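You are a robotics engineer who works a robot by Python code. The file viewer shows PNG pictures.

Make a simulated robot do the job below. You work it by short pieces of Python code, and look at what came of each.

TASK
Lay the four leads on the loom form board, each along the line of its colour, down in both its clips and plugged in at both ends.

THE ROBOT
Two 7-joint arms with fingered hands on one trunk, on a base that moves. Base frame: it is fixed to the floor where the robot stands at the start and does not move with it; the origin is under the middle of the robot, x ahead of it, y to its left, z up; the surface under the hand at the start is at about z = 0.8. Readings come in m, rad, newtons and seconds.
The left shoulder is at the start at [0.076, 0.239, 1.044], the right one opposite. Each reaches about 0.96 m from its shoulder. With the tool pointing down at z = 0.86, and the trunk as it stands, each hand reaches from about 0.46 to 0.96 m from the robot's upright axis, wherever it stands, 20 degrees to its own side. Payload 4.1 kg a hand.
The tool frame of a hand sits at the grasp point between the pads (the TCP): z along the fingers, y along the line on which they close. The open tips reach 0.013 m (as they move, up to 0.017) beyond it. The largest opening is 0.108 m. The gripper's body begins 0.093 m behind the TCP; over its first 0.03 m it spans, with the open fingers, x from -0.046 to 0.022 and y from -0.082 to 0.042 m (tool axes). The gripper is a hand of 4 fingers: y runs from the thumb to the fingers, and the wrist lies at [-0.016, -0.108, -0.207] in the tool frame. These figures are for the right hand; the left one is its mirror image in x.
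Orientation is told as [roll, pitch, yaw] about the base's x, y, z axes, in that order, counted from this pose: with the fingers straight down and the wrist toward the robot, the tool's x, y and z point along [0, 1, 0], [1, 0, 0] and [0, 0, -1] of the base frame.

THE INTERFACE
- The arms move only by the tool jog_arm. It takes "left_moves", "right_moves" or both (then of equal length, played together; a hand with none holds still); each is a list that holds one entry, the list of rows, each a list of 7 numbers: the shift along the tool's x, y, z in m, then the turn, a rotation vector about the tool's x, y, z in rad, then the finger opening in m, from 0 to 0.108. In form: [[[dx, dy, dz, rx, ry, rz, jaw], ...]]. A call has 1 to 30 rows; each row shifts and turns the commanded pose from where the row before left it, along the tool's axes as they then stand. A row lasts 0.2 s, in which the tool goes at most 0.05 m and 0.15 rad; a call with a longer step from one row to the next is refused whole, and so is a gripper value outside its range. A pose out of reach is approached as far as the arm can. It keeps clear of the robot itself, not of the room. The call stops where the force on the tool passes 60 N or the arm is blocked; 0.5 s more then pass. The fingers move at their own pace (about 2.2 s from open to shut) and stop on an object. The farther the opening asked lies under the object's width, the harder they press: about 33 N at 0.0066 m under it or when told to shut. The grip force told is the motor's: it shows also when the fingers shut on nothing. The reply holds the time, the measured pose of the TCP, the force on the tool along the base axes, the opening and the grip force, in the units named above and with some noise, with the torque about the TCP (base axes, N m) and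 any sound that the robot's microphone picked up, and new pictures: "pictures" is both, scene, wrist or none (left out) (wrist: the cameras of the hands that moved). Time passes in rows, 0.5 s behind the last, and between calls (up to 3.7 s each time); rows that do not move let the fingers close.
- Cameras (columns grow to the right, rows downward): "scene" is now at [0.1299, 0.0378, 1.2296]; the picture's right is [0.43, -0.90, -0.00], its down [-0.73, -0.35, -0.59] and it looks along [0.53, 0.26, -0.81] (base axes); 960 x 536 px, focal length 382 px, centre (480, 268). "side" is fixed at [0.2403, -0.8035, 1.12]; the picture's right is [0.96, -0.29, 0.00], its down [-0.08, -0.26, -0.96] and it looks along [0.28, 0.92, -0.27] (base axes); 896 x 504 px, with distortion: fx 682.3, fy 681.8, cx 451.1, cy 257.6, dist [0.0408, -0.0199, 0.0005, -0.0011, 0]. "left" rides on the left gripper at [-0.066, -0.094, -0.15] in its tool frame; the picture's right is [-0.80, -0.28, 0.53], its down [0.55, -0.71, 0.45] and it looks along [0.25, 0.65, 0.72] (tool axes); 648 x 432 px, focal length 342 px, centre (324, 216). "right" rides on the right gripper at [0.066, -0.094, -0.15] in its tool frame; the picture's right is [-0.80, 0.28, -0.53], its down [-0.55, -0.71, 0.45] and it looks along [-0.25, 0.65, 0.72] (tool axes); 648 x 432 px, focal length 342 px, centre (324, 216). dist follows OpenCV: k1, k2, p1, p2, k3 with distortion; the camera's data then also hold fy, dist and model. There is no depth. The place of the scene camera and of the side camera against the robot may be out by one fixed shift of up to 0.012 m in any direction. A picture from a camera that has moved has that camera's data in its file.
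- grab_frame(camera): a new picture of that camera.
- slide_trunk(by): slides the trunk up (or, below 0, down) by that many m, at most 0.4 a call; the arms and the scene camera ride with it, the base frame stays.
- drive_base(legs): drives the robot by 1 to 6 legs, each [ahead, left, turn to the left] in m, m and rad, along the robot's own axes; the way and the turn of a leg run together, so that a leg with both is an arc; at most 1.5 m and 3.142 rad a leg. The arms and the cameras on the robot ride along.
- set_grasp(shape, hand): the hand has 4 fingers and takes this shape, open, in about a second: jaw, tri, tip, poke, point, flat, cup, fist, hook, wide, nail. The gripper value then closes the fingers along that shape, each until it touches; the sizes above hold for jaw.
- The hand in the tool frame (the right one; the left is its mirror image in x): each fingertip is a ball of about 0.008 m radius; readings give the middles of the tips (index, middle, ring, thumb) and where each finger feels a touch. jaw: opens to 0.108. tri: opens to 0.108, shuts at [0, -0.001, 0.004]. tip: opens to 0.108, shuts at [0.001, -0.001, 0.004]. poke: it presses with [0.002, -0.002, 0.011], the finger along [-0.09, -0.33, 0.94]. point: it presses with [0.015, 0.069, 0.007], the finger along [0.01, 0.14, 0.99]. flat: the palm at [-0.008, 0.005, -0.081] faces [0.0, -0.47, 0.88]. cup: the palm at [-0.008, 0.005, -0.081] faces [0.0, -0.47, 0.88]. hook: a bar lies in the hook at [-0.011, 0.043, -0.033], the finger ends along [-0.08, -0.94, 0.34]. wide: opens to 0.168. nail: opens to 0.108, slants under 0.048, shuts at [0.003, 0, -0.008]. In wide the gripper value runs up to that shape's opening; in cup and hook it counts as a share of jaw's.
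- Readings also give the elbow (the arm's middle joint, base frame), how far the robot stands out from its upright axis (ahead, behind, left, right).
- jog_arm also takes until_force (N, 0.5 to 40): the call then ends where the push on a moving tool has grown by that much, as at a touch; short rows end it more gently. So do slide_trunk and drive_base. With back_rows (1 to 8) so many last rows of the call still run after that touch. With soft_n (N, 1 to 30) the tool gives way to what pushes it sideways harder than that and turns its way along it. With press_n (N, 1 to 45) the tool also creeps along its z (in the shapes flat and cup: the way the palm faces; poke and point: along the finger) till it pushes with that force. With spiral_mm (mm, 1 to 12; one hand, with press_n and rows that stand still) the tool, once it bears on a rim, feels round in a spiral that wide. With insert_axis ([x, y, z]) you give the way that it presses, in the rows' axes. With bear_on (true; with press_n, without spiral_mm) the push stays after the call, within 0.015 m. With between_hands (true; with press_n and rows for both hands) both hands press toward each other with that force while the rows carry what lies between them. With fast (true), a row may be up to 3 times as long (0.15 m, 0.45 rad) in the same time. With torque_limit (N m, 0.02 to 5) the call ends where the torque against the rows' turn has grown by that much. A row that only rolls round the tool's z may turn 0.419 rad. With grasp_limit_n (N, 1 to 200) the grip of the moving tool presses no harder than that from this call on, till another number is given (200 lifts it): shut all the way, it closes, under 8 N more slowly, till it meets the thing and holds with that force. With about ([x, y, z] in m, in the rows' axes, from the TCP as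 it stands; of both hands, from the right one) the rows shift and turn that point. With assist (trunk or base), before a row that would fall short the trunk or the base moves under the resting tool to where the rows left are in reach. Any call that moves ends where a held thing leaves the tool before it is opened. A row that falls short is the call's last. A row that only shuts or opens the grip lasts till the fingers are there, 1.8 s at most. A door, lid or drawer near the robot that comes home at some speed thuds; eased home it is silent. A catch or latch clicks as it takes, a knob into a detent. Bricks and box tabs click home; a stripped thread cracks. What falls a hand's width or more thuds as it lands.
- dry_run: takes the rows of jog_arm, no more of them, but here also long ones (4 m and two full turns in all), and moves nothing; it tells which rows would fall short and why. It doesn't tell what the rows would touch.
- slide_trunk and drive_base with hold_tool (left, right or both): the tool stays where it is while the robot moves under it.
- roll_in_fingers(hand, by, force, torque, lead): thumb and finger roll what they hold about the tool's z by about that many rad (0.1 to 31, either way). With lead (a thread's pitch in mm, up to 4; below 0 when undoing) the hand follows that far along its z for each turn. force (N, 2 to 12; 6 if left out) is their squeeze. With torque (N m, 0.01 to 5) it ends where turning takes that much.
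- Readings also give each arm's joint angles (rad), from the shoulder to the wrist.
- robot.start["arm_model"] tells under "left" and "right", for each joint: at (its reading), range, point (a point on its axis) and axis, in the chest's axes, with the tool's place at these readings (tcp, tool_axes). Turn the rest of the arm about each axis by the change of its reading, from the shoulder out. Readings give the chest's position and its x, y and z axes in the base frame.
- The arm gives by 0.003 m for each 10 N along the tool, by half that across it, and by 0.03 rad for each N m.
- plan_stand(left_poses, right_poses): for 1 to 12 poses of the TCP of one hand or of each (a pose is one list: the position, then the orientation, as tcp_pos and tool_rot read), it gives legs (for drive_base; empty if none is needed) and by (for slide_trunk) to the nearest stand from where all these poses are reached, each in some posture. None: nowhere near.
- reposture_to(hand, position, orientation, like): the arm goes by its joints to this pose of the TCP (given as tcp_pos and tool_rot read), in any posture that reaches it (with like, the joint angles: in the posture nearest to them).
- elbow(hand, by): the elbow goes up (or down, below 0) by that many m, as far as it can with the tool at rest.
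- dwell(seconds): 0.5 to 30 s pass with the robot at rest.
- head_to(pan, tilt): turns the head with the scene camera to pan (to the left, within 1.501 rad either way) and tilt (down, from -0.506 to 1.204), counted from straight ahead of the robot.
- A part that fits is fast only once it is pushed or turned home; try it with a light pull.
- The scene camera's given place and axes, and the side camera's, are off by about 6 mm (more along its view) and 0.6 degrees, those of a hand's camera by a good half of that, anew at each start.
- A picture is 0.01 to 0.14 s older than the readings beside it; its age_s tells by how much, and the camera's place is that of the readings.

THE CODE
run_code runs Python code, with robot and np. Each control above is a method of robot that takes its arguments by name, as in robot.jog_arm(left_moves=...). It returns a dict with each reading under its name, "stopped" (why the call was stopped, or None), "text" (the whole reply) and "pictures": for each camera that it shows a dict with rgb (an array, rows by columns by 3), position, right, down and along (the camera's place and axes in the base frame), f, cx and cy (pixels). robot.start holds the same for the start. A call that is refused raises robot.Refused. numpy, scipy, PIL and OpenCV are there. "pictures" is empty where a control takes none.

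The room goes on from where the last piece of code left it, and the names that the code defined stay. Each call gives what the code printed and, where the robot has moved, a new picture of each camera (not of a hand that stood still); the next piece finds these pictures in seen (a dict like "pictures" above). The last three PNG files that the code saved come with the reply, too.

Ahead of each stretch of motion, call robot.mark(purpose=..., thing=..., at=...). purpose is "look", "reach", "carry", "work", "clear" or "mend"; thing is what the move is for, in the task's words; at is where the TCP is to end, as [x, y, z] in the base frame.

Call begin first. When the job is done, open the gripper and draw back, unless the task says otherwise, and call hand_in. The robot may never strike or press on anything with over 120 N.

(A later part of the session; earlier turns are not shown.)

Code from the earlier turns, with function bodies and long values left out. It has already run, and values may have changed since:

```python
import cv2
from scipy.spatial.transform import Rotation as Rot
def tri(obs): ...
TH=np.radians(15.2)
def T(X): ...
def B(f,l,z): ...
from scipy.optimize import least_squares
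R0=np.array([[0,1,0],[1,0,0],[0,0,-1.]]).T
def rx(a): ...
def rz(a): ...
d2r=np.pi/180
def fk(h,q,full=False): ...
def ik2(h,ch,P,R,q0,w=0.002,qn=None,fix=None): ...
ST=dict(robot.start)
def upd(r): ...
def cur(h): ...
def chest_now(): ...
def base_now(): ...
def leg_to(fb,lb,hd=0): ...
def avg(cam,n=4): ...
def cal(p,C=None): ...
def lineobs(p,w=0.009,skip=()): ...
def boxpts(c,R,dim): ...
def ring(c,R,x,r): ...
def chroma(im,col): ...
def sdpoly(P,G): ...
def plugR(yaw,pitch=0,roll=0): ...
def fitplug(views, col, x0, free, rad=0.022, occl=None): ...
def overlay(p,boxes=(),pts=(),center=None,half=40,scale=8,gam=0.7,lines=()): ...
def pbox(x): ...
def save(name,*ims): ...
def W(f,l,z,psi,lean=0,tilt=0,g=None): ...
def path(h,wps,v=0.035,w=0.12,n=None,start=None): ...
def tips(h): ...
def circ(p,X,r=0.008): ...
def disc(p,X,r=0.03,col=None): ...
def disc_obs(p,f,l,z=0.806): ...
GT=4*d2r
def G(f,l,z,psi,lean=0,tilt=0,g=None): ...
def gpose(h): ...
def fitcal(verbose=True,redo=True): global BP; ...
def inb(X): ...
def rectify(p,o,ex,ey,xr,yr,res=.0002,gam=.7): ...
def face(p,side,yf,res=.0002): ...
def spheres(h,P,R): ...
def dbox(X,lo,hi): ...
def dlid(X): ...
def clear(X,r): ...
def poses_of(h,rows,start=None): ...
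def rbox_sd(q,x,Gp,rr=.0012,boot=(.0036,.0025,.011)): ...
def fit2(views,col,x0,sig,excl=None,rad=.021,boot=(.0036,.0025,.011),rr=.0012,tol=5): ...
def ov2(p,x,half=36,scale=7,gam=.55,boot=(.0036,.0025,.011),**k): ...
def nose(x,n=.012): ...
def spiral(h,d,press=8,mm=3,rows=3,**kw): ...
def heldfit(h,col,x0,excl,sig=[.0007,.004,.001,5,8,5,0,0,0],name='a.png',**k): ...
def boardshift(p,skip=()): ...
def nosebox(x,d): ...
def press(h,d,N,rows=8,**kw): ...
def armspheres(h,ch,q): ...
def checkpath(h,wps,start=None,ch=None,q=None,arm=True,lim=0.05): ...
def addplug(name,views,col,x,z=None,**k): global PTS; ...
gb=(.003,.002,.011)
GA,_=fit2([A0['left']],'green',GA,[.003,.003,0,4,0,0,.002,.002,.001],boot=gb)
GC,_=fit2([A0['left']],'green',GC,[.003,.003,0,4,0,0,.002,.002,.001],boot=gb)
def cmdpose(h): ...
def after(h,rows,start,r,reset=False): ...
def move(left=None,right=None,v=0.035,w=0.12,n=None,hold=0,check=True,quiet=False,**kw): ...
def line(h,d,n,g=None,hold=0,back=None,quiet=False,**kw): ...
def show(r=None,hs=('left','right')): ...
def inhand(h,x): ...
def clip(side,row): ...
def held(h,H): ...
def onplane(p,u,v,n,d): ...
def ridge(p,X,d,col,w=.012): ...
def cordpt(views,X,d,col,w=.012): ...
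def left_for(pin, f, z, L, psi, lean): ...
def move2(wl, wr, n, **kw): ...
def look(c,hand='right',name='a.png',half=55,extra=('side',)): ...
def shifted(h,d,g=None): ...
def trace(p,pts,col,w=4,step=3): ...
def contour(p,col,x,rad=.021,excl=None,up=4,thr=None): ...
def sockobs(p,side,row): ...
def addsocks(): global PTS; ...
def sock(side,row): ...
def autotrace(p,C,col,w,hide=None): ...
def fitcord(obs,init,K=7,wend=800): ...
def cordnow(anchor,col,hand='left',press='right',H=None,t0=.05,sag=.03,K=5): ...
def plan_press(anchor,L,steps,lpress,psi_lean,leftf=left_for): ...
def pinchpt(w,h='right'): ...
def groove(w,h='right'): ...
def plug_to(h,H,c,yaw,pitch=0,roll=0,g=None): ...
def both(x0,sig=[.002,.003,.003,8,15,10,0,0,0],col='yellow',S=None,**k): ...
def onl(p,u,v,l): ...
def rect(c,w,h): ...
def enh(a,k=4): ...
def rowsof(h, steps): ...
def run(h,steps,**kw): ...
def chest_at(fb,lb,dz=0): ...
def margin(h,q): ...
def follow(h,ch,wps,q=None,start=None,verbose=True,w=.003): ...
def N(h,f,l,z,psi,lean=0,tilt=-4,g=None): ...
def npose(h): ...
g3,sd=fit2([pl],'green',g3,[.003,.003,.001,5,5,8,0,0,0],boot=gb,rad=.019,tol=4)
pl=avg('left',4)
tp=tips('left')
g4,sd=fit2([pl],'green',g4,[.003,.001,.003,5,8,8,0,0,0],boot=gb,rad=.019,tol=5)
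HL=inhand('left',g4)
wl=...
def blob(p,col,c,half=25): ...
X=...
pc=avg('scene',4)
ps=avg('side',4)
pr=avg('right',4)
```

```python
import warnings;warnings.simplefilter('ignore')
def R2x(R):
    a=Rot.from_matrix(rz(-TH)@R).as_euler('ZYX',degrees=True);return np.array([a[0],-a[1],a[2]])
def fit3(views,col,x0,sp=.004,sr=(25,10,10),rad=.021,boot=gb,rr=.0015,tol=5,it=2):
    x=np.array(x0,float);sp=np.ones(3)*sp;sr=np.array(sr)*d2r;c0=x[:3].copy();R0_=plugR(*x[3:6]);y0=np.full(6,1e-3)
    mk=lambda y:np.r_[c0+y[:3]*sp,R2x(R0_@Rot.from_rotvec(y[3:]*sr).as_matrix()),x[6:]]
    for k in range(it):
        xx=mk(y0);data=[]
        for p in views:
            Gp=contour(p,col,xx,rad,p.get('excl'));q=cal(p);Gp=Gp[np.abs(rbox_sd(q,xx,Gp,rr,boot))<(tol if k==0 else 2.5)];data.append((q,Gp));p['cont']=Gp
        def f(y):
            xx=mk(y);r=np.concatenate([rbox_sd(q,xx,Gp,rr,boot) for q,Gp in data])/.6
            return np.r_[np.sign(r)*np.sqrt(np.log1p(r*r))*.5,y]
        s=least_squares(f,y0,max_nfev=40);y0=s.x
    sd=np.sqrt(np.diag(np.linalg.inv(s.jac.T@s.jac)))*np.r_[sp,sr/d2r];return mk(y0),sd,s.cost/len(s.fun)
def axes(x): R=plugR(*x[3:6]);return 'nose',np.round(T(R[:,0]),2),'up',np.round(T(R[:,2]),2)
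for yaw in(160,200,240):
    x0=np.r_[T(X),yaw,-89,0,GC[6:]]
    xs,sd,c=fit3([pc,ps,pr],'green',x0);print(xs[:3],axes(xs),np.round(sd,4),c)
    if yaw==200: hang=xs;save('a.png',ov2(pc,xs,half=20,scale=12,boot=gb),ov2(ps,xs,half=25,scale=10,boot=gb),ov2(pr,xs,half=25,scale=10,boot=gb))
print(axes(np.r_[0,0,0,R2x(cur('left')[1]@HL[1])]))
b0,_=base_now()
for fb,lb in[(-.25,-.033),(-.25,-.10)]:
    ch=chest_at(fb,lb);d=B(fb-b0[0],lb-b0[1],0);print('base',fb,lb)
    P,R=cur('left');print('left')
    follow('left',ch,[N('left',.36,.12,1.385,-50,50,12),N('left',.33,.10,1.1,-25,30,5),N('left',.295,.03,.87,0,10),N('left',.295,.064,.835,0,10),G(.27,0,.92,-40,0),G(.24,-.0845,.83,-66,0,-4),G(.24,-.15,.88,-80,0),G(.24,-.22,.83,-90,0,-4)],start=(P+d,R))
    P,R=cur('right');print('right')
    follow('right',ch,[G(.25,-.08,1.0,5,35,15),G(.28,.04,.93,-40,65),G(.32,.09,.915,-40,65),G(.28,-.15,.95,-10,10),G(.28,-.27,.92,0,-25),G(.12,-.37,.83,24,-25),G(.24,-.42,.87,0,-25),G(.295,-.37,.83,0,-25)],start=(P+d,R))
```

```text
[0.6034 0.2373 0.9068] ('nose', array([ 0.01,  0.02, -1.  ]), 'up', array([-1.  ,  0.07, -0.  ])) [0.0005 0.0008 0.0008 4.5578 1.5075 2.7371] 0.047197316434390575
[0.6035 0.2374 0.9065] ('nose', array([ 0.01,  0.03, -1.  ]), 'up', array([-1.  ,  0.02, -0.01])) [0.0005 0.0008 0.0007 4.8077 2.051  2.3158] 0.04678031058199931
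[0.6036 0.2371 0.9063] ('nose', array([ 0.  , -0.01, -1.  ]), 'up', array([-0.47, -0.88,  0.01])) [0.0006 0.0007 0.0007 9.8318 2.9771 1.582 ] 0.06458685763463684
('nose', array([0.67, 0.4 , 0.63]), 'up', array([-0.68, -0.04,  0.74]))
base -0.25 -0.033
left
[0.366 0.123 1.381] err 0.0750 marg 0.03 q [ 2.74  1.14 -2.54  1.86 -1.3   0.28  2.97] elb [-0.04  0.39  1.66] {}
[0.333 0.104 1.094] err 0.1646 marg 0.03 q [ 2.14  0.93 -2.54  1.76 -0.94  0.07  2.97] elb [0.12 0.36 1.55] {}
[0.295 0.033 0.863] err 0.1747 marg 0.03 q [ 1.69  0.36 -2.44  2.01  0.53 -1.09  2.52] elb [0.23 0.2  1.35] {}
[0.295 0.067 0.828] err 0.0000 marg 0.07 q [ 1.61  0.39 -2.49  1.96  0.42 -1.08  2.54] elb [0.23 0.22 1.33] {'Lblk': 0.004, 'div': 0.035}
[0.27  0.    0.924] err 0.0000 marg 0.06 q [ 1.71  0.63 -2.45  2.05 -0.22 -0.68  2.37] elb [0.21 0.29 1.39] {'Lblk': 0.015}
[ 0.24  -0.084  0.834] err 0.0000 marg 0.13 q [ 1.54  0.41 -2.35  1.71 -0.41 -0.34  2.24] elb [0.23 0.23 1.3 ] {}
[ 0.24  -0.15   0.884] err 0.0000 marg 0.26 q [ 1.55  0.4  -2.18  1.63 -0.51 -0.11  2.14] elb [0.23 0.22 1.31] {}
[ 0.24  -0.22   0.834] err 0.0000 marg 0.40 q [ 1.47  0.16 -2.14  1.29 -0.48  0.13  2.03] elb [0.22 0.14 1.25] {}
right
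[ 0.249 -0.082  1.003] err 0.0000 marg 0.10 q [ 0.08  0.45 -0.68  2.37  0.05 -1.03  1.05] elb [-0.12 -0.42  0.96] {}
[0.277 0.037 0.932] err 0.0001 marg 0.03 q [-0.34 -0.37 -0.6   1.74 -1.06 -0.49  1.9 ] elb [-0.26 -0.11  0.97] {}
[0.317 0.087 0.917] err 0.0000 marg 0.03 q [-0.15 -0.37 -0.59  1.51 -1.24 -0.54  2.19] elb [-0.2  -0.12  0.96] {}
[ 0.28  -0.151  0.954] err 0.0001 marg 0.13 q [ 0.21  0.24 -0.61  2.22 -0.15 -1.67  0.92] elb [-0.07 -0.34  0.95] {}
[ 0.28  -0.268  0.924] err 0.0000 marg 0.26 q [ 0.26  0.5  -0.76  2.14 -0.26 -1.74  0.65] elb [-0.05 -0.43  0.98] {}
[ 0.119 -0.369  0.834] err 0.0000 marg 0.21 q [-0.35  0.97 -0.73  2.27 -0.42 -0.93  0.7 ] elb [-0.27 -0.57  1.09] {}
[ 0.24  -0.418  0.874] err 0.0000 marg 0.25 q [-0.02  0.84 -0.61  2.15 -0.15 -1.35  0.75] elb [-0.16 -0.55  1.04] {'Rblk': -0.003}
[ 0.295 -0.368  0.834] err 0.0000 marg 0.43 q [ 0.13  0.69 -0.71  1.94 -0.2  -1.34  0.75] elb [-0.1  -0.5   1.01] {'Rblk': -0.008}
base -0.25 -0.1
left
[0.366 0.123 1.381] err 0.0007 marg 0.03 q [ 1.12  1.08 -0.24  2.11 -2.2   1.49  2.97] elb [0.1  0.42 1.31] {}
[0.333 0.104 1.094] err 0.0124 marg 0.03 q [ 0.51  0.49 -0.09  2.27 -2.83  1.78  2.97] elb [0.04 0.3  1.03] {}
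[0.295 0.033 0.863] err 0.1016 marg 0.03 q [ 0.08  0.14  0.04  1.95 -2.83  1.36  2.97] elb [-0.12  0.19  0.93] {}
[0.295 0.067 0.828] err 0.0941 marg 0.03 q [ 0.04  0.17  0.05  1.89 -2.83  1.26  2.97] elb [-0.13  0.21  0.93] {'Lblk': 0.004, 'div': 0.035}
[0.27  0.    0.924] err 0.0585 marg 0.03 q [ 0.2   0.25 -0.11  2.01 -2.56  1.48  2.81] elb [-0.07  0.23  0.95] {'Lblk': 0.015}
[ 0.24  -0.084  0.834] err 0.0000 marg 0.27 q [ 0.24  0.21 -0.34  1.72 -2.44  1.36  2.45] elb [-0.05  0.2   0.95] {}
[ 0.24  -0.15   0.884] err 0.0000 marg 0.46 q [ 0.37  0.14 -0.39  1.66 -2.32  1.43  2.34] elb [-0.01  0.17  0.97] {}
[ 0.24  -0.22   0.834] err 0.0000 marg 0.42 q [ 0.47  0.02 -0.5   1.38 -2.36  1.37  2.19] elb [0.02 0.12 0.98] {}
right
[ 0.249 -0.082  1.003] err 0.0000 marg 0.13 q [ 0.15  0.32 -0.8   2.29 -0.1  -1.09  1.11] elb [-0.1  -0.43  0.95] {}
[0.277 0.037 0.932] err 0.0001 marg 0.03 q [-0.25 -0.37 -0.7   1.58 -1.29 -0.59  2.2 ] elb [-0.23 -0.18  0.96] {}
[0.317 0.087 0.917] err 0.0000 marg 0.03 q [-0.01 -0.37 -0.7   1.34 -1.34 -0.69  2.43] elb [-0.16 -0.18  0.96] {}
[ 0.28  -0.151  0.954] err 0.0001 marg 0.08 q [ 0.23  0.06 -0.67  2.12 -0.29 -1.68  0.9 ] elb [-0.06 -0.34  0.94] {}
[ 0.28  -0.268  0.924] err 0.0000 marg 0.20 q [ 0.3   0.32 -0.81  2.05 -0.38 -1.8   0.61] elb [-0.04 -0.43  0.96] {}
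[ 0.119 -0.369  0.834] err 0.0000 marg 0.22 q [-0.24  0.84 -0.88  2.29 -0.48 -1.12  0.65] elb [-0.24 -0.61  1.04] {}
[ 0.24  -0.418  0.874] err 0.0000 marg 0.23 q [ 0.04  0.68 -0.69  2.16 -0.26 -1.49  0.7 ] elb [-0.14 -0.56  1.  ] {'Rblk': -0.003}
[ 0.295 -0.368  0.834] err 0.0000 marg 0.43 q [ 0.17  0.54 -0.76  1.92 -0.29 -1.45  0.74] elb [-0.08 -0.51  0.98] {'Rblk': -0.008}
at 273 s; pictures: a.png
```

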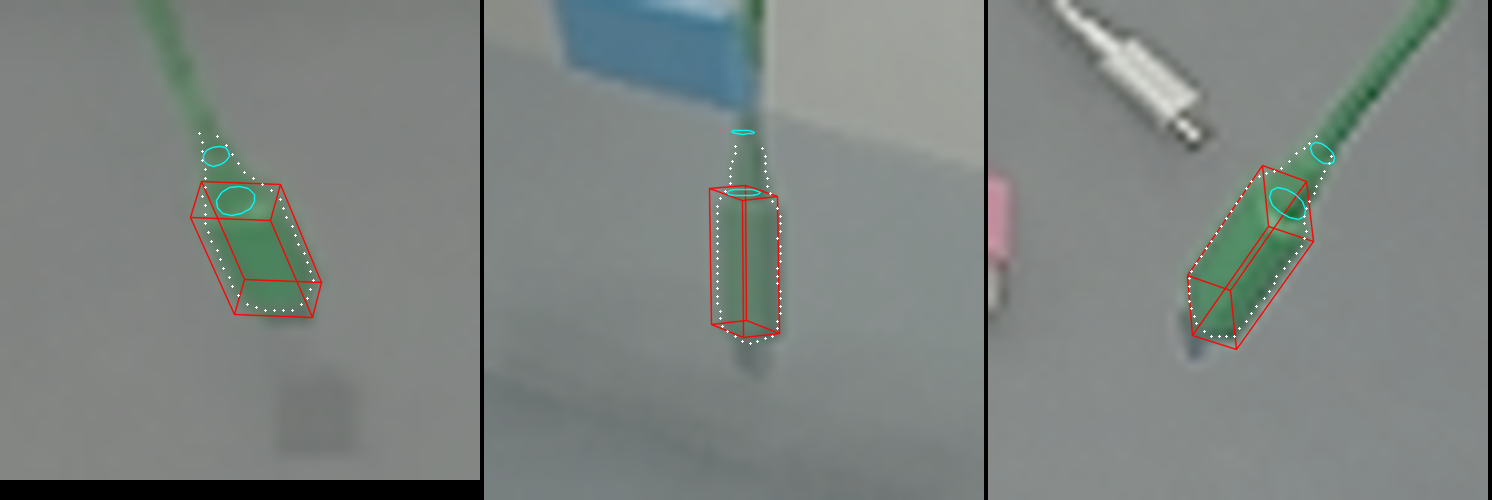

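```python
def hang_az(R):
    Rp=R@HL[1];t=-Rp[:,0];d=np.array([0,0,-1.]);ax=np.cross(t,d);an=np.arccos(t@d)
    u=T(Rot.from_rotvec(ax/np.linalg.norm(ax)*an).apply(Rp[:,2]));return np.degrees(np.arctan2(u[1],u[0]))%360,np.degrees(an)
print('now',hang_az(cur('left')[1]))
ch=chest_at(-.23,-.033);qL=np.array(ST['left_joint angles']);res=[]
for (f_,l_) in[(.38,.12),(.38,.02),(.40,.2)]:
  for psi in range(-80,21,20):
    for lean in(15,30,45,60):
      for tilt in(-10,10,30,50):
        w=N('left',f_,l_,1.375,psi,lean,tilt);az,an=hang_az(w[1])
        if not 200<az<250 or an>80: continue
        best=None
        for q0 in([1.5,1.6,-1.7,2.0,-.4,.1,1.2],qL):
            q,e,pts=ik2('left',ch,w[0],w[1],np.array(q0),w=.002)
            if e<.002 and (best is None or margin('left',q)>best[0]): best=(margin('left',q),q,pts[3])
        if best: res.append((round(best[0],2),f_,l_,psi,lean,tilt,round(az),round(an),np.round(best[1],2),np.round(best[2],2)))
res.sort(key=lambda x:-x[0])
for x_ in res[:25]: print(x_)
qR=np.array([0.2,0.4,-0.7,2.1,-0.2,-1.0,1.0])
for l_ in(.1,0,-.08):
  for az in(190,205,220,235):
    for lean in(65,55):
        w=G(.34,l_,.915,az-270,lean);q,e,pts=ik2('right',ch,w[0],w[1],np.array([.8,.2,-1.,1.7,-.4,-.8,1.5]),w=.002);print(l_,az,lean,round(e,3),round(margin('right',q),2),np.round(q,2),np.round(pts[3],2))
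```

```text
now (np.float64(192.4568634990466), np.float64(50.8223005041724))
(0.49, 0.38, 0.02, -40, 30, -10, 235, 72, array([ 2.19,  0.93, -1.62,  2.02,  1.48, -1.23,  0.67]), array([0.13, 0.33, 1.58]))
(0.43, 0.4, 0.2, -40, 30, -10, 235, 72, array([ 2.08,  1.31, -1.63,  2.08,  1.48, -1.16,  0.34]), array([0.06, 0.46, 1.54]))
(0.41, 0.38, 0.02, -40, 45, -10, 233, 57, array([ 2.29,  0.87, -1.77,  2.1 ,  1.3 , -1.25,  0.71]), array([0.12, 0.3 , 1.61]))
(0.39, 0.38, 0.12, -40, 30, -10, 235, 72, array([ 2.16,  1.17, -1.65,  2.12,  1.47, -1.19,  0.53]), array([0.09, 0.41, 1.56]))
(0.35, 0.38, 0.02, -20, 45, 10, 243, 58, array([ 2.29,  0.78, -1.82,  2.17,  1.08, -1.54,  1.28]), array([0.13, 0.27, 1.6 ]))
(0.34, 0.38, 0.02, -40, 60, -10, 232, 43, array([ 2.36,  0.8 , -1.9 ,  2.18,  1.11, -1.32,  0.75]), array([0.11, 0.27, 1.62]))
(0.33, 0.38, 0.02, -20, 30, 10, 241, 72, array([ 2.27,  0.9 , -1.79,  2.18,  1.13, -1.34,  1.34]), array([0.12, 0.32, 1.6 ]))
(0.32, 0.4, 0.2, -60, 45, -10, 213, 57, array([ 2.24,  1.37, -1.88,  1.82, -1.48,  0.81,  2.68]), array([0.03, 0.47, 1.56]))
(0.31, 0.4, 0.2, -40, 45, -10, 233, 57, array([ 2.2 ,  1.29, -1.83,  2.21,  1.2 , -1.15,  0.42]), array([0.05, 0.45, 1.56]))
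(0.29, 0.38, 0.12, -40, 45, -10, 233, 57, array([ 2.28,  1.12, -1.84,  2.22,  1.24, -1.19,  0.6 ]), array([0.08, 0.39, 1.59]))
(0.29, 0.4, 0.2, -60, 30, -10, 215, 72, array([ 2.44,  1.28, -2.27,  1.68, -0.95,  0.73,  2.42]), array([0.02, 0.44, 1.6 ]))
(0.27, 0.38, 0.02, -40, 30, 10, 221, 72, array([ 2.27,  1.05, -1.86,  2.24,  0.99, -0.98,  1.13]), array([0.09, 0.37, 1.59]))
(0.26, 0.38, 0.02, -20, 60, 10, 244, 43, array([ 2.26,  0.67, -1.84,  2.15,  1.01, -1.74,  1.2 ]), array([0.15, 0.23, 1.59]))
(0.25, 0.38, 0.02, 0, 30, 30, 246, 75, array([ 2.68,  0.53, -2.31,  2.21,  1.14, -1.3 ,  2.05]), array([0.04, 0.16, 1.68]))
(0.25, 0.4, 0.2, -40, 30, 10, 221, 72, array([ 2.12,  1.47, -1.83,  2.26,  1.04, -0.84,  0.7 ]), array([0.01, 0.5 , 1.52]))
(0.24, 0.38, 0.02, -60, 60, -10, 212, 43, array([ 2.44,  0.94, -2.08,  2.28,  0.86, -0.92,  0.67]), array([0.08, 0.32, 1.63]))
(0.24, 0.4, 0.2, -20, 30, 10, 241, 72, array([ 2.14,  1.34, -1.81,  2.27,  1.  , -1.2 ,  1.04]), array([0.05, 0.47, 1.54]))
(0.23, 0.38, 0.02, -40, 45, 10, 223, 58, array([ 2.28,  0.95, -1.89,  2.28,  0.84, -1.21,  1.14]), array([0.11, 0.34, 1.6 ]))
(0.22, 0.38, 0.12, -20, 30, 10, 241, 72, array([ 2.23,  1.16, -1.82,  2.29,  1.05, -1.28,  1.21]), array([0.08, 0.41, 1.58]))
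(0.22, 0.38, 0.02, -60, 45, 10, 203, 58, array([ 2.3 ,  1.11, -2.02,  2.3 ,  0.62, -0.77,  1.02]), array([0.08, 0.39, 1.59]))
(0.22, 0.38, 0.02, -20, 60, 30, 236, 50, array([ 2.64,  0.42, -2.35,  2.24,  0.97, -1.5 ,  1.84]), array([0.06, 0.12, 1.67]))
(0.22, 0.38, 0.02, 0, 30, 50, 231, 79, array([ 2.46,  0.53, -2.22,  2.28,  0.85, -1.79,  2.29]), array([0.11, 0.17, 1.64]))
(0.22, 0.4, 0.2, -60, 45, 10, 203, 58, array([ 2.24,  1.54, -2.09,  2.29,  0.74, -0.51,  0.55]), array([-0.02,  0.51,  1.52]))
(0.21, 0.38, 0.02, -40, 60, 10, 224, 43, array([ 2.24,  0.85, -1.9 ,  2.3 ,  0.71, -1.46,  1.1 ]), array([0.13, 0.3 , 1.59]))
(0.21, 0.4, 0.2, -20, 45, 10, 243, 58, array([ 2.14,  1.24, -1.86,  2.31,  0.84, -1.4 ,  1.04]), array([0.07, 0.44, 1.55]))
0.1 190 65 0.001 0.03 [ 0.35 -0.37 -0.98  1.01 -1.14 -1.67  2.97] [-0.04 -0.1   0.99]
0.1 190 55 0.0 0.04 [ 0.43 -0.36 -1.02  1.07 -0.92 -1.79  2.83] [-0.01 -0.1   0.99]
0.1 205 65 0.0 0.16 [ 0.33 -0.18 -1.1   1.26 -1.04 -1.52  2.84] [-0.03 -0.17  0.96]
0.1 205 55 0.0 0.17 [ 0.33 -0.23 -1.04  1.3  -0.96 -1.57  2.63] [-0.03 -0.15  0.97]
0.1 220 65 0.0 0.31 [ 0.26 -0.06 -1.06  1.44 -1.02 -1.24  2.69] [-0.05 -0.22  0.94]
0.1 220 55 0.0 0.28 [ 0.26 -0.12 -1.01  1.48 -0.91 -1.33  2.44] [-0.05 -0.19  0.95]
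0.1 235 65 0.0 0.4 [ 0.17  0.   -0.95  1.56 -0.94 -0.9   2.46] [-0.07 -0.24  0.93]
0.1 235 55 0.0 0.36 [ 0.2  -0.04 -0.95  1.61 -0.78 -1.07  2.2 ] [-0.06 -0.23  0.94]
0 190 65 0.0 0.14 [ 0.27 -0.13 -1.    1.35 -1.1  -1.67  2.86] [-0.05 -0.19  0.95]
0 190 55 0.0 0.22 [ 0.27 -0.18 -0.93  1.4  -1.03 -1.71  2.65] [-0.05 -0.17  0.95]
0 205 65 0.0 0.28 [ 0.18 -0.   -0.99  1.54 -1.08 -1.41  2.72] [-0.07 -0.24  0.94]
0 205 55 0.0 0.33 [ 0.18 -0.07 -0.93  1.58 -0.99 -1.48  2.48] [-0.07 -0.22  0.94]
0 220 65 0.0 0.44 [ 0.1   0.09 -0.92  1.67 -1.02 -1.09  2.57] [-0.1  -0.28  0.93]
0 220 55 0.0 0.42 [ 0.12  0.02 -0.89  1.72 -0.89 -1.22  2.29] [-0.09 -0.25  0.93]
0 235 65 0.0 0.43 [-0.04  0.03 -0.71  1.75 -0.82 -0.68  2.14] [-0.15 -0.26  0.93]
0 235 55 0.0 0.5 [ 0.08  0.1  -0.81  1.82 -0.68 -0.97  2.03] [-0.1  -0.28  0.93]
-0.08 190 65 0.0 0.23 [ 0.16  0.01 -0.91  1.55 -1.12 -1.57  2.78] [-0.08 -0.25  0.93]
-0.08 190 55 0.0 0.34 [ 0.16 -0.06 -0.84  1.6  -1.05 -1.62  2.55] [-0.08 -0.22  0.94]
-0.08 205 65 0.0 0.35 [ 0.07  0.11 -0.87  1.7  -1.08 -1.28  2.65] [-0.11 -0.29  0.93]
-0.08 205 55 0.0 0.44 [ 0.08  0.04 -0.82  1.75 -0.97 -1.37  2.38] [-0.11 -0.26  0.93]
-0.08 220 65 0.0 0.55 [-0.04  0.14 -0.74  1.8  -0.98 -0.91  2.44] [-0.15 -0.31  0.93]
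-0.08 220 55 0.0 0.51 [ 0.01  0.11 -0.75  1.86 -0.82 -1.1   2.17] [-0.13 -0.29  0.93]
-0.08 235 65 0.0 0.48 [-0.12  0.08 -0.56  1.88 -0.59 -0.6   1.9 ] [-0.18 -0.29  0.93]
-0.08 235 55 0.0 0.57 [ 0.    0.21 -0.69  1.94 -0.55 -0.9   1.92] [-0.13 -0.33  0.93]
at 273 s; pictures: none, as the robot has not moved
```

```python
robot.mark(purpose='carry',thing='green lead to the board',at=[float(v) for v in B(.38,.03,1.375)])
r=upd(robot.drive_base(legs=[leg_to(-0.23,-0.05)]));CMD={};show(r);print(base_now())
wl=[N('left',.40,.16,1.38,-55,46,0),N('left',.38,.03,1.38,-40,40,-10)]
wr=[G(.25,-.12,1.05,20,20,10,.04),G(.255,-.075,.965,-45,58,0,.04)]
follow('left',chest_now(),wl);follow('right',chest_now(),wr)
st={h:cmdpose(h) for h in('left','right')};rl=path('left',wl,n=26,start=st['left']);rr_=path('right',wr,n=26,start=st['right'])
print(len(rl),len(rr_),robot.dry_run(left_moves=[rl],right_moves=[rr_])['text'][:500])
```

```text
{'left_touch': [[-0.002, 0.0079, -0.0082], None, None, [-0.0017, -0.0081, -0.0064]]}
left G [0.4306 0.2389 1.3712] [-70.3  52.3  11.8] F [ 0.3  0.3 -0.5] w 0.0123 gf 6.1 q [ 2.35  1.62 -2.36  1.93 -0.61  0.1   1.62] elb [-0.05  0.51  1.51]
right G [ 0.2842 -0.0883  1.0772] [62.1 -0.2  5.2] F [-0.1 -0.2  0.3] w 0.0377 gf 0.0 q [ 0.83  0.87 -0.87  2.38  0.94 -1.11  0.45] elb [ 0.12 -0.53  1.17]
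(array([-0.2277, -0.0518]), np.float64(-0.13120998805934758))
[0.406 0.163 1.376] err 0.0058 marg 0.03 q [ 2.7   1.18 -2.54  1.87 -1.42  0.37  2.97] elb [-0.02  0.38  1.64] {}
[0.384 0.035 1.375] err 0.0299 marg 0.03 q [ 2.73  0.7  -2.54  1.64 -0.88  0.63  2.97] elb [0.02 0.21 1.69] {}
[ 0.25  -0.122  1.054] err 0.0007 marg 0.03 q [ 1.13  1.16 -1.7   2.48 -0.04 -0.9   1.96] elb [ 0.1  -0.58  1.29] {}
[ 0.252 -0.077  0.967] err 0.0000 marg 0.04 q [ 0.49  0.55 -1.49  2.16 -0.65 -1.69  2.76] elb [ 0.03 -0.45  1.01] {}
26 26 every row is in reach
left fingertips at the last pose, as now bent (base frame): [[0.371, 0.122, 1.379], [0.349, 0.103, 1.43], [0.353, 0.111, 1.448], [0.346, 0.135, 1.384]]
right fingertips at the last pose, as now bent (base frame): [[0.289, -0.02, 0.966], [0.234, -0.046, 0.986], [0.222, -0.058, 0.976], [0.242, 0.008, 0.964]]
at 277 s; pictures: scene, right, left, side
```

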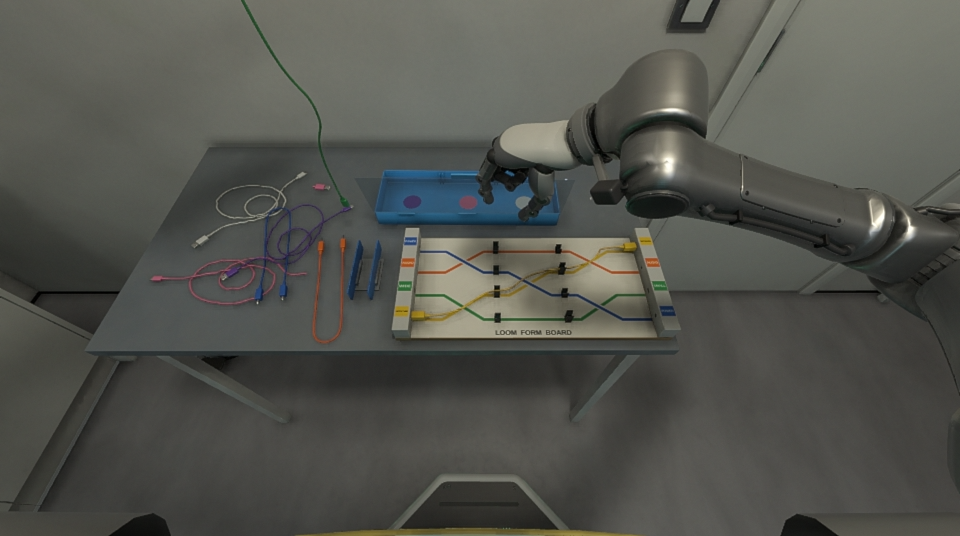

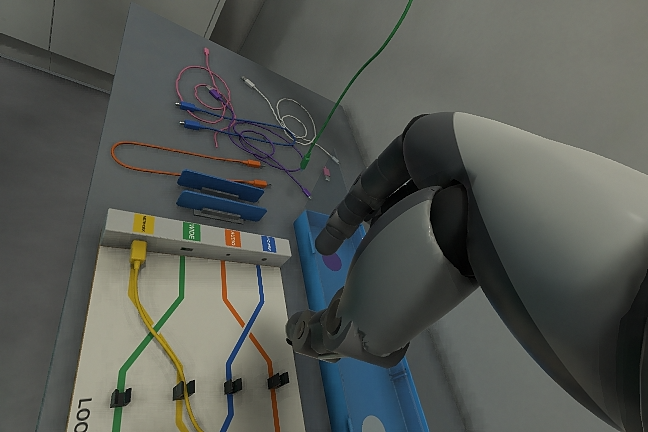

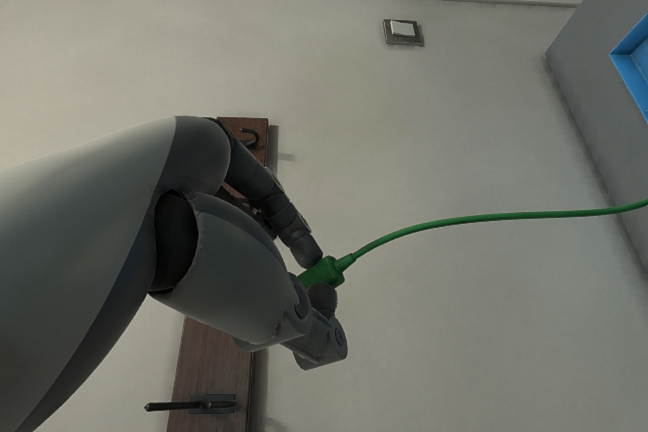

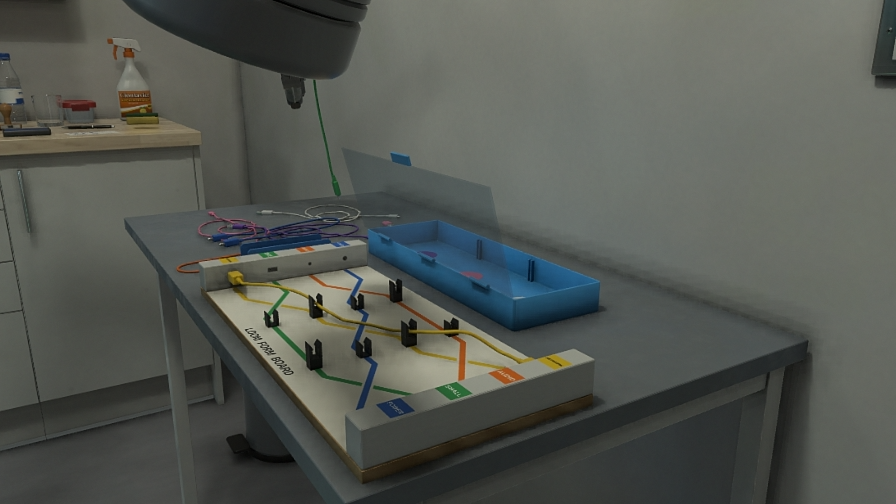

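```python
ch=chest_now();q0=np.array(ST['left_joint angles'])
w=N('left',.38,.03,1.38,-40,40,-10);qT,e,pts=ik2('left',ch,w[0],w[1],np.array([2.19,0.93,-1.62,2.02,1.48,-1.23,0.67]));print(qT,e)
def Rang(R):
    M=(rz(TH)@R0).T@R@rx(GT);a=Rot.from_matrix(M).as_euler('ZXY',degrees=True);return np.round([-a[0],a[2],-a[1]],1)
for s_ in np.linspace(0,1,7):
    q=q0+(qT-q0)*s_;p,r_=fk('left',q);P=ch[0]+ch[1]@p;R=ch[1]@r_;print(round(s_,2),T(P),Rang(R),np.round(hang_az(R)))
for mid in[(-70,40,20),(-60,45,20),(-55,50,15),(-65,55,10),(-60,40,10)]:
    print(mid);follow('left',ch,[N('left',.39,.17,1.38,*mid),N('left',.38,.03,1.38,-40,42,0)])
```

```text
[ 2.2103  0.9683 -1.6738  2.1048  1.3435 -1.2764  0.6468] 3.91734735677486e-06
0.0 [0.4238 0.2372 1.3777] [-70.4  52.5  11.9] [192.  51.]
0.17 [0.4495 0.1777 1.4534] [-69.8  56.4  22.1] [189.  50.]
0.33 [0.4677 0.1355 1.4988] [-64.6  56.   28.7] [191.  53.]
0.5 [0.4773 0.1038 1.5074] [-55.6  51.2  29.5] [198.  57.]
0.67 [0.4715 0.0765 1.4811] [-46.5  45.2  22.9] [209.  60.]
0.83 [0.4416 0.0522 1.431 ] [-40.9  41.4   9.2] [222.  61.]
1.0 [0.3837 0.0349 1.375 ] [-40.  40. -10.] [234.  62.]
(-70, 40, 20)
[0.397 0.17  1.375] err 0.0000 marg 0.27 q [ 2.27  1.58 -2.24  2.02 -0.45  0.09  1.72] elb [-0.03  0.5   1.52] {}
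[0.384 0.034 1.375] err 0.0631 marg 0.03 q [ 2.74  0.77 -2.54  1.68 -0.92  0.51  2.97] elb [0.01 0.24 1.69] {}
(-60, 45, 20)
[0.397 0.172 1.376] err 0.0003 marg 0.03 q [ 2.5   1.51 -2.54  2.23 -0.03 -0.34  1.36] elb [-0.03  0.48  1.55] {}
[0.384 0.034 1.375] err 0.0000 marg 0.03 q [ 2.79  0.75 -2.51  2.2   1.07 -0.59  1.18] elb [-0.01  0.22  1.7 ] {}
(-55, 50, 15)
[0.397 0.173 1.376] err 0.0002 marg 0.03 q [ 2.54  1.43 -2.54  2.31  0.19 -0.57  1.16] elb [-0.02  0.46  1.57] {}
[0.384 0.034 1.375] err 0.0000 marg 0.03 q [ 2.76  0.78 -2.47  2.2   1.08 -0.64  1.15] elb [0.   0.24 1.7 ] {}
(-65, 55, 10)
[0.397 0.172 1.377] err 0.0010 marg 0.03 q [ 1.71  1.55 -1.25  2.05 -1.91  0.66  2.97] elb [0.01 0.51 1.47] {}
[0.384 0.034 1.375] err 0.0215 marg 0.03 q [ 1.37  0.57 -0.34  1.88 -2.49  1.98  2.97] elb [0.23 0.29 1.31] {}
(-60, 40, 10)
[0.396 0.172 1.375] err 0.0003 marg 0.03 q [ 2.64  1.37 -2.54  1.92 -1.2   0.22  2.69] elb [-0.03  0.44  1.6 ] {}
[0.384 0.034 1.375] err 0.0631 marg 0.03 q [ 2.74  0.77 -2.54  1.68 -0.92  0.51  2.97] elb [0.01 0.24 1.69] {}
at 277 s; pictures: none, as the robot has not moved
```

```python
wl=[N('left',.43,.17,1.405,-62,55,26),N('left',.415,.09,1.405,-47,47,20),N('left',.39,.03,1.385,-40,42,0)]
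q=follow('left',chest_now(),wl)
q=follow('left',chest_now(),wl,w=.001)
print(hang_az(wl[-1][1]))
for wr in([G(.27,-.11,1.03,15,15,10,.04),G(.255,-.075,.965,-45,58,0,.04)],[G(.27,-.11,1.02,20,20,20,.04),G(.255,-.075,.96,-40,58,5,.04)]):
    follow('right',chest_now(),wr)
```

```text
[0.437 0.172 1.402] err 0.0000 marg 0.07 q [ 2.43  1.44 -2.5   2.1  -0.42 -0.44  1.71] elb [-0.01  0.47  1.56] {}
[0.421 0.093 1.401] err 0.0000 marg 0.03 q [ 2.61  1.1  -2.54  2.24  0.27 -0.71  1.53] elb [0.02 0.36 1.64] {}
[0.394 0.034 1.38 ] err 0.0000 marg 0.03 q [ 2.79  0.73 -2.54  2.17  1.09 -0.56  1.17] elb [-0.01  0.22  1.7 ] {}
[0.437 0.172 1.402] err 0.0000 marg 0.07 q [ 2.43  1.44 -2.5   2.1  -0.42 -0.44  1.71] elb [-0.01  0.47  1.56] {}
[0.421 0.093 1.401] err 0.0000 marg 0.03 q [ 2.61  1.1  -2.54  2.24  0.27 -0.71  1.53] elb [0.02 0.36 1.64] {}
[0.394 0.034 1.38 ] err 0.0000 marg 0.03 q [ 2.79  0.73 -2.54  2.17  1.09 -0.56  1.17] elb [-0.01  0.22  1.7 ] {}
(np.float64(228.10286395909898), np.float64(59.85230295260797))
[ 0.269 -0.111  1.034] err 0.0000 marg 0.06 q [ 0.42  0.63 -0.84  2.46  0.16 -1.41  1.1 ] elb [ 0.02 -0.48  1.03] {}
[ 0.252 -0.077  0.967] err 0.0000 marg 0.07 q [-0.21  0.04 -0.82  2.1  -0.9  -1.04  1.98] elb [-0.22 -0.28  0.93] {}
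[ 0.269 -0.112  1.023] err 0.0000 marg 0.08 q [ 0.21  0.6  -0.73  2.42  0.14 -1.05  0.89] elb [-0.06 -0.48  0.99] {}
[ 0.252 -0.077  0.962] err 0.0000 marg 0.11 q [-0.46 -0.28 -0.62  2.09 -0.76 -0.63  1.43] elb [-0.29 -0.16  0.97] {}
at 277 s; pictures: none, as the robot has not moved
```

```python
robot.mark(purpose='reach',thing='green lead, small plug',at=[float(v) for v in B(.35,.0,.91)])
wr=[G(.27,-.115,1.025,18,18,14,.04),G(.262,-.075,.96,-44,58,0,.04)]
r=move(left=wl,right=wr,n=26,hold=3)
r=upd(robot.dwell(seconds=1.0))
print(npose('left'))
```

```text
{'left_touch': [[-0.0014, 0.008, -0.0049], None, None, [0.0014, -0.0065, 0.0003]]}
left G [0.3956 0.0369 1.3787] [-40.3  42.3   0.1] F [-0.2  0.1 -0.3] w 0.0089 gf 3.3 q [ 2.53  0.94 -2.14  2.19  1.14 -0.92  0.95] elb [0.05 0.3  1.65]
right G [ 0.2625 -0.0756  0.9596] [-43.8  58.1   0.1] F [-0.1 -0.1  0.1] w 0.0377 gf 0.1 q [-0.09  0.18 -0.89  2.1  -0.86 -1.13  2.12] elb [-0.18 -0.33  0.93]
[0.3892 0.0303 1.3864]
at 286 s; pictures: scene, right, left, side
```

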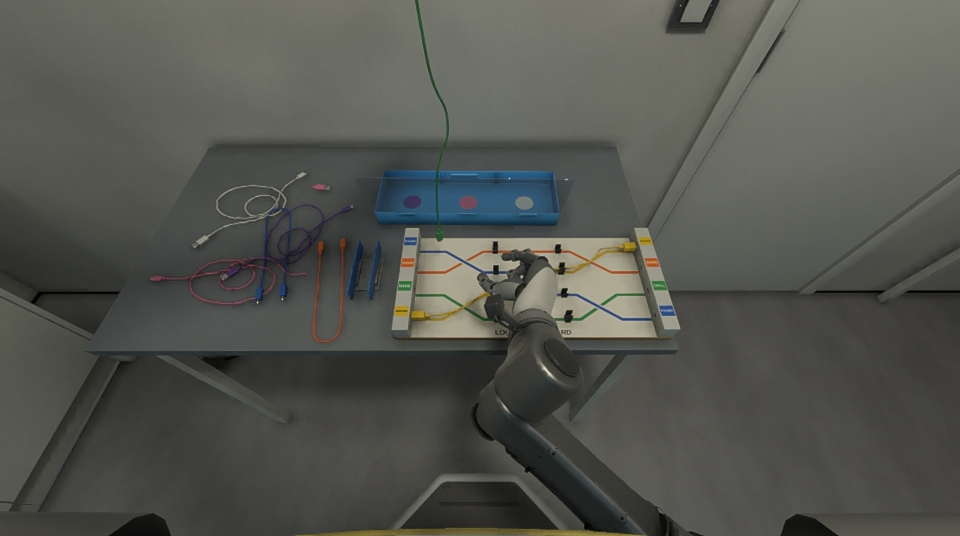

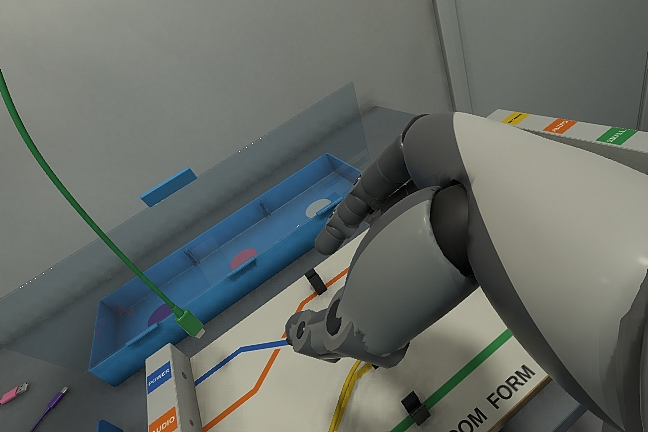

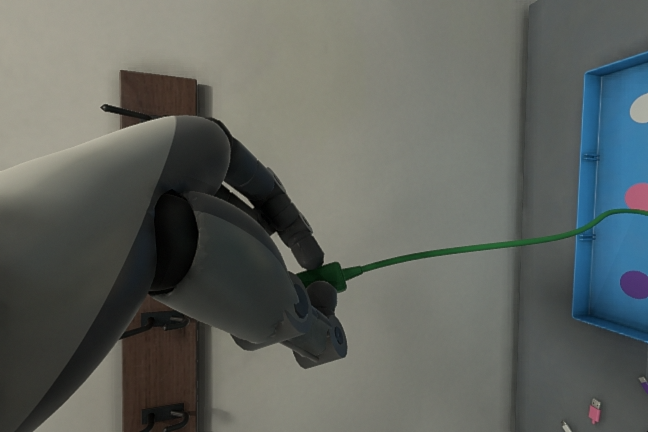

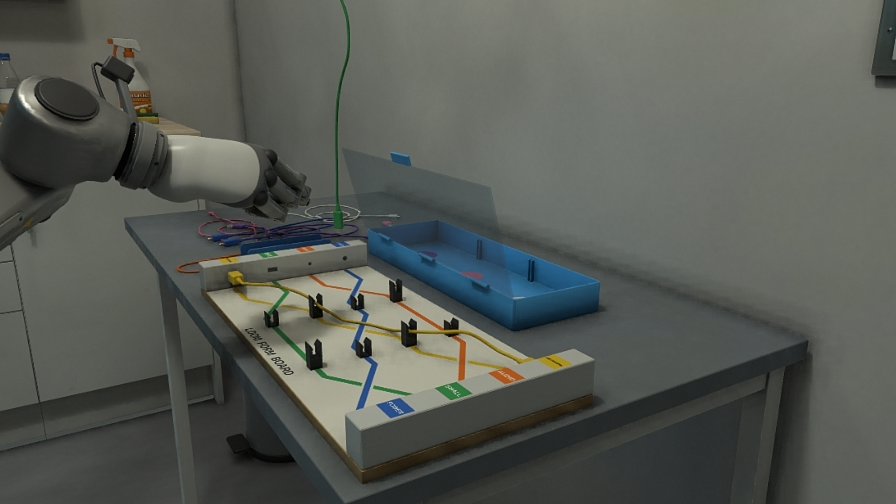

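```python
show(None,('left',));print(ST['left_fingertips'],ST['left_touch'])
pl=avg('left',6);tp=tips('left')
xg=np.r_[held('left',HL)[0],R2x(cur('left')[1]@HL[1]),GA[6:]]
save('a.png',overlay(pl,center=B(*xg[:3]),half=45,scale=9,gam=.5),ov2(pl,xg,half=45,scale=9,gam=.5,boot=gb,pts=[tp[0],tp[3]]))
pc=avg('scene',4);ps=avg('side',4);pr=avg('right',4)
a=blob(pc,'green',(439,236));b=blob(ps,'green',(338,218));c=blob(pr,'green',(188,321));X,e=tri([(cal(pc),*a),(cal(ps),*b),(cal(pr),*c)]);print(a,b,c,T(X),e)
for yaw in(190,230,270):
    xs,sd,c=fit3([pc,ps,pr],'green',np.r_[T(X),yaw,-89,0,GC[6:]]);print(xs[:3],axes(xs),np.round(sd,4),c)
    if yaw==230: hang=xs;save('b.png',ov2(pc,xs,half=20,scale=12,boot=gb),ov2(ps,xs,half=25,scale=10,boot=gb),ov2(pr,xs,half=35,scale=8,boot=gb))
```

```text
left G [0.3956 0.0367 1.3787] [-40.3  42.3   0.1] F [ 1.2 -0.1  0. ] w 0.009 gf 3.2 q [ 2.53  0.94 -2.14  2.19  1.14 -0.92  0.95] elb [0.05 0.3  1.65]
[[-0.0035, 0.0134, -0.0085], [0.0089, -0.0036, -0.058], [0.0265, -0.0056, -0.0656], [-0.0017, -0.0132, -0.0087]] [[-0.0004, 0.0077, -0.0042], None, None, [0.0036, -0.0068, 0.0006]]
(np.int64(440), np.int64(234)) (np.int64(337), np.int64(216)) (np.int64(182), np.int64(313)) [0.3745 0.0249 0.9113] [0.0023427022966323267, 0.0032532302151800276, 0.005384833555331475]
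[0.3747 0.0255 0.9051] ('nose', array([ 0.01,  0.03, -1.  ]), 'up', array([-0.95, -0.31, -0.02])) [0.0003 0.0002 0.0004 3.1552 1.3652 0.6394] 0.05342396573006169
[0.3746 0.0254 0.9057] ('nose', array([-0.02,  0.01, -1.  ]), 'up', array([-0.4 , -0.92, -0.  ])) [0.0003 0.0002 0.0004 3.2028 1.326  1.0018] 0.0684721746872388
[0.3745 0.0254 0.9061] ('nose', array([-0.03,  0.01, -1.  ]), 'up', array([-0.39, -0.92, -0.  ])) [0.0003 0.0002 0.0004 3.1119 1.0845 1.3623] 0.07017868206662081
at 287 s; pictures: a.png, b.png
```

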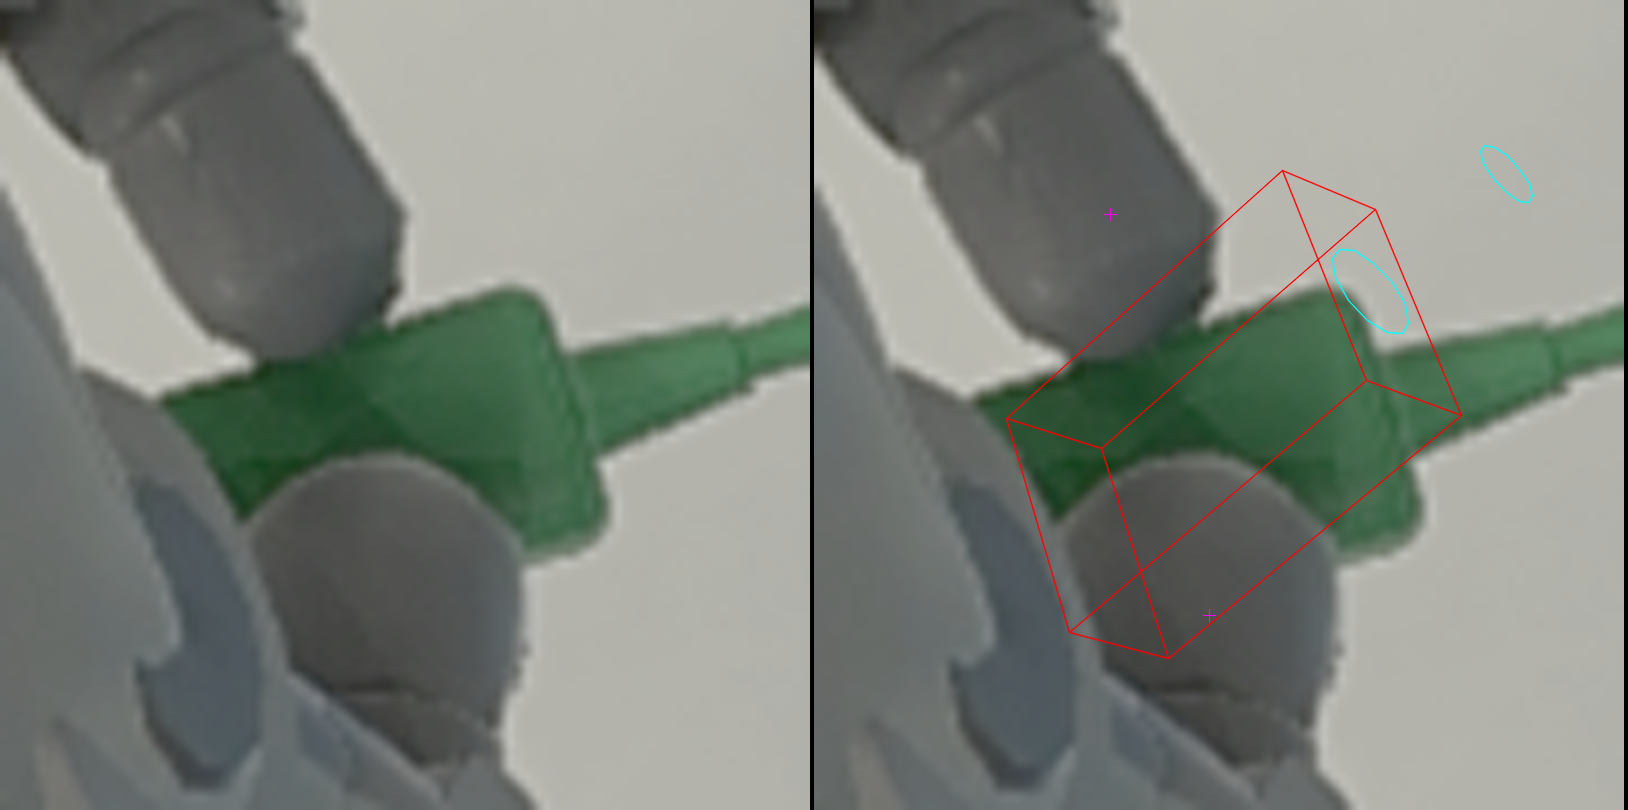

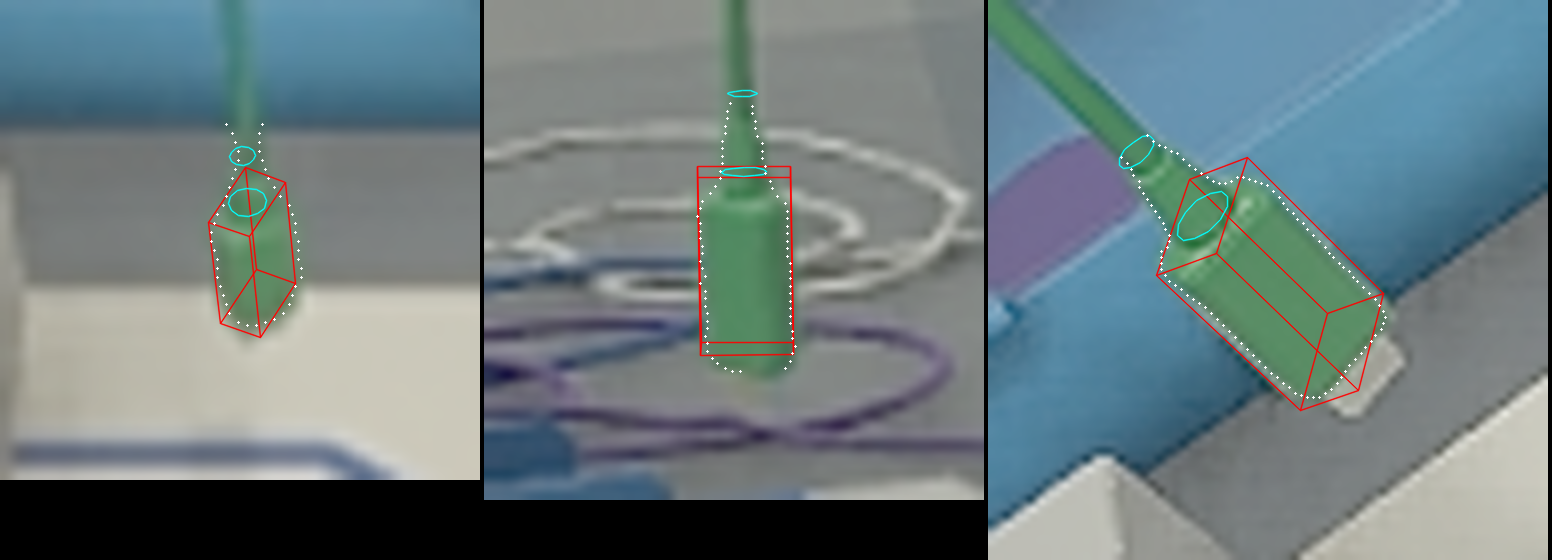

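```python
print(T(cal(pr)['position'])-hang[:3])
ims=[]
for yaw in(195,210,225):
    xs,sd,c=fit3([pr,ps,pc],'green',np.r_[.3747,.0255,.9045,yaw,-89.9,0,.024,.012,.0066],sr=(.01,4,4),sp=.003,rr=.002);print(yaw,xs[:3],axes(xs),c)
    ims.append(ov2(pr,xs,half=26,scale=10,boot=gb))
save('a.png',*ims)
save('b.png',overlay(pr,center=B(*xs[:3]),half=26,scale=14,gam=.8),overlay(pc,center=B(*xs[:3]),half=14,scale=24,gam=.8))
```

```text
[-0.2518 -0.0918  0.1861]
195 [0.3745 0.0254 0.9049] ('nose', array([-0.02,  0.02, -1.  ]), 'up', array([-0.97, -0.26,  0.02])) 0.06179089163540918
210 [0.3745 0.0255 0.9048] ('nose', array([-0.02,  0.02, -1.  ]), 'up', array([-0.87, -0.5 ,  0.01])) 0.053574398136287026
225 [0.3745 0.0254 0.9049] ('nose', array([-0.02,  0.02, -1.  ]), 'up', array([-0.71, -0.71,  0.  ])) 0.060519806295315566
at 287 s; pictures: a.png, b.png
```

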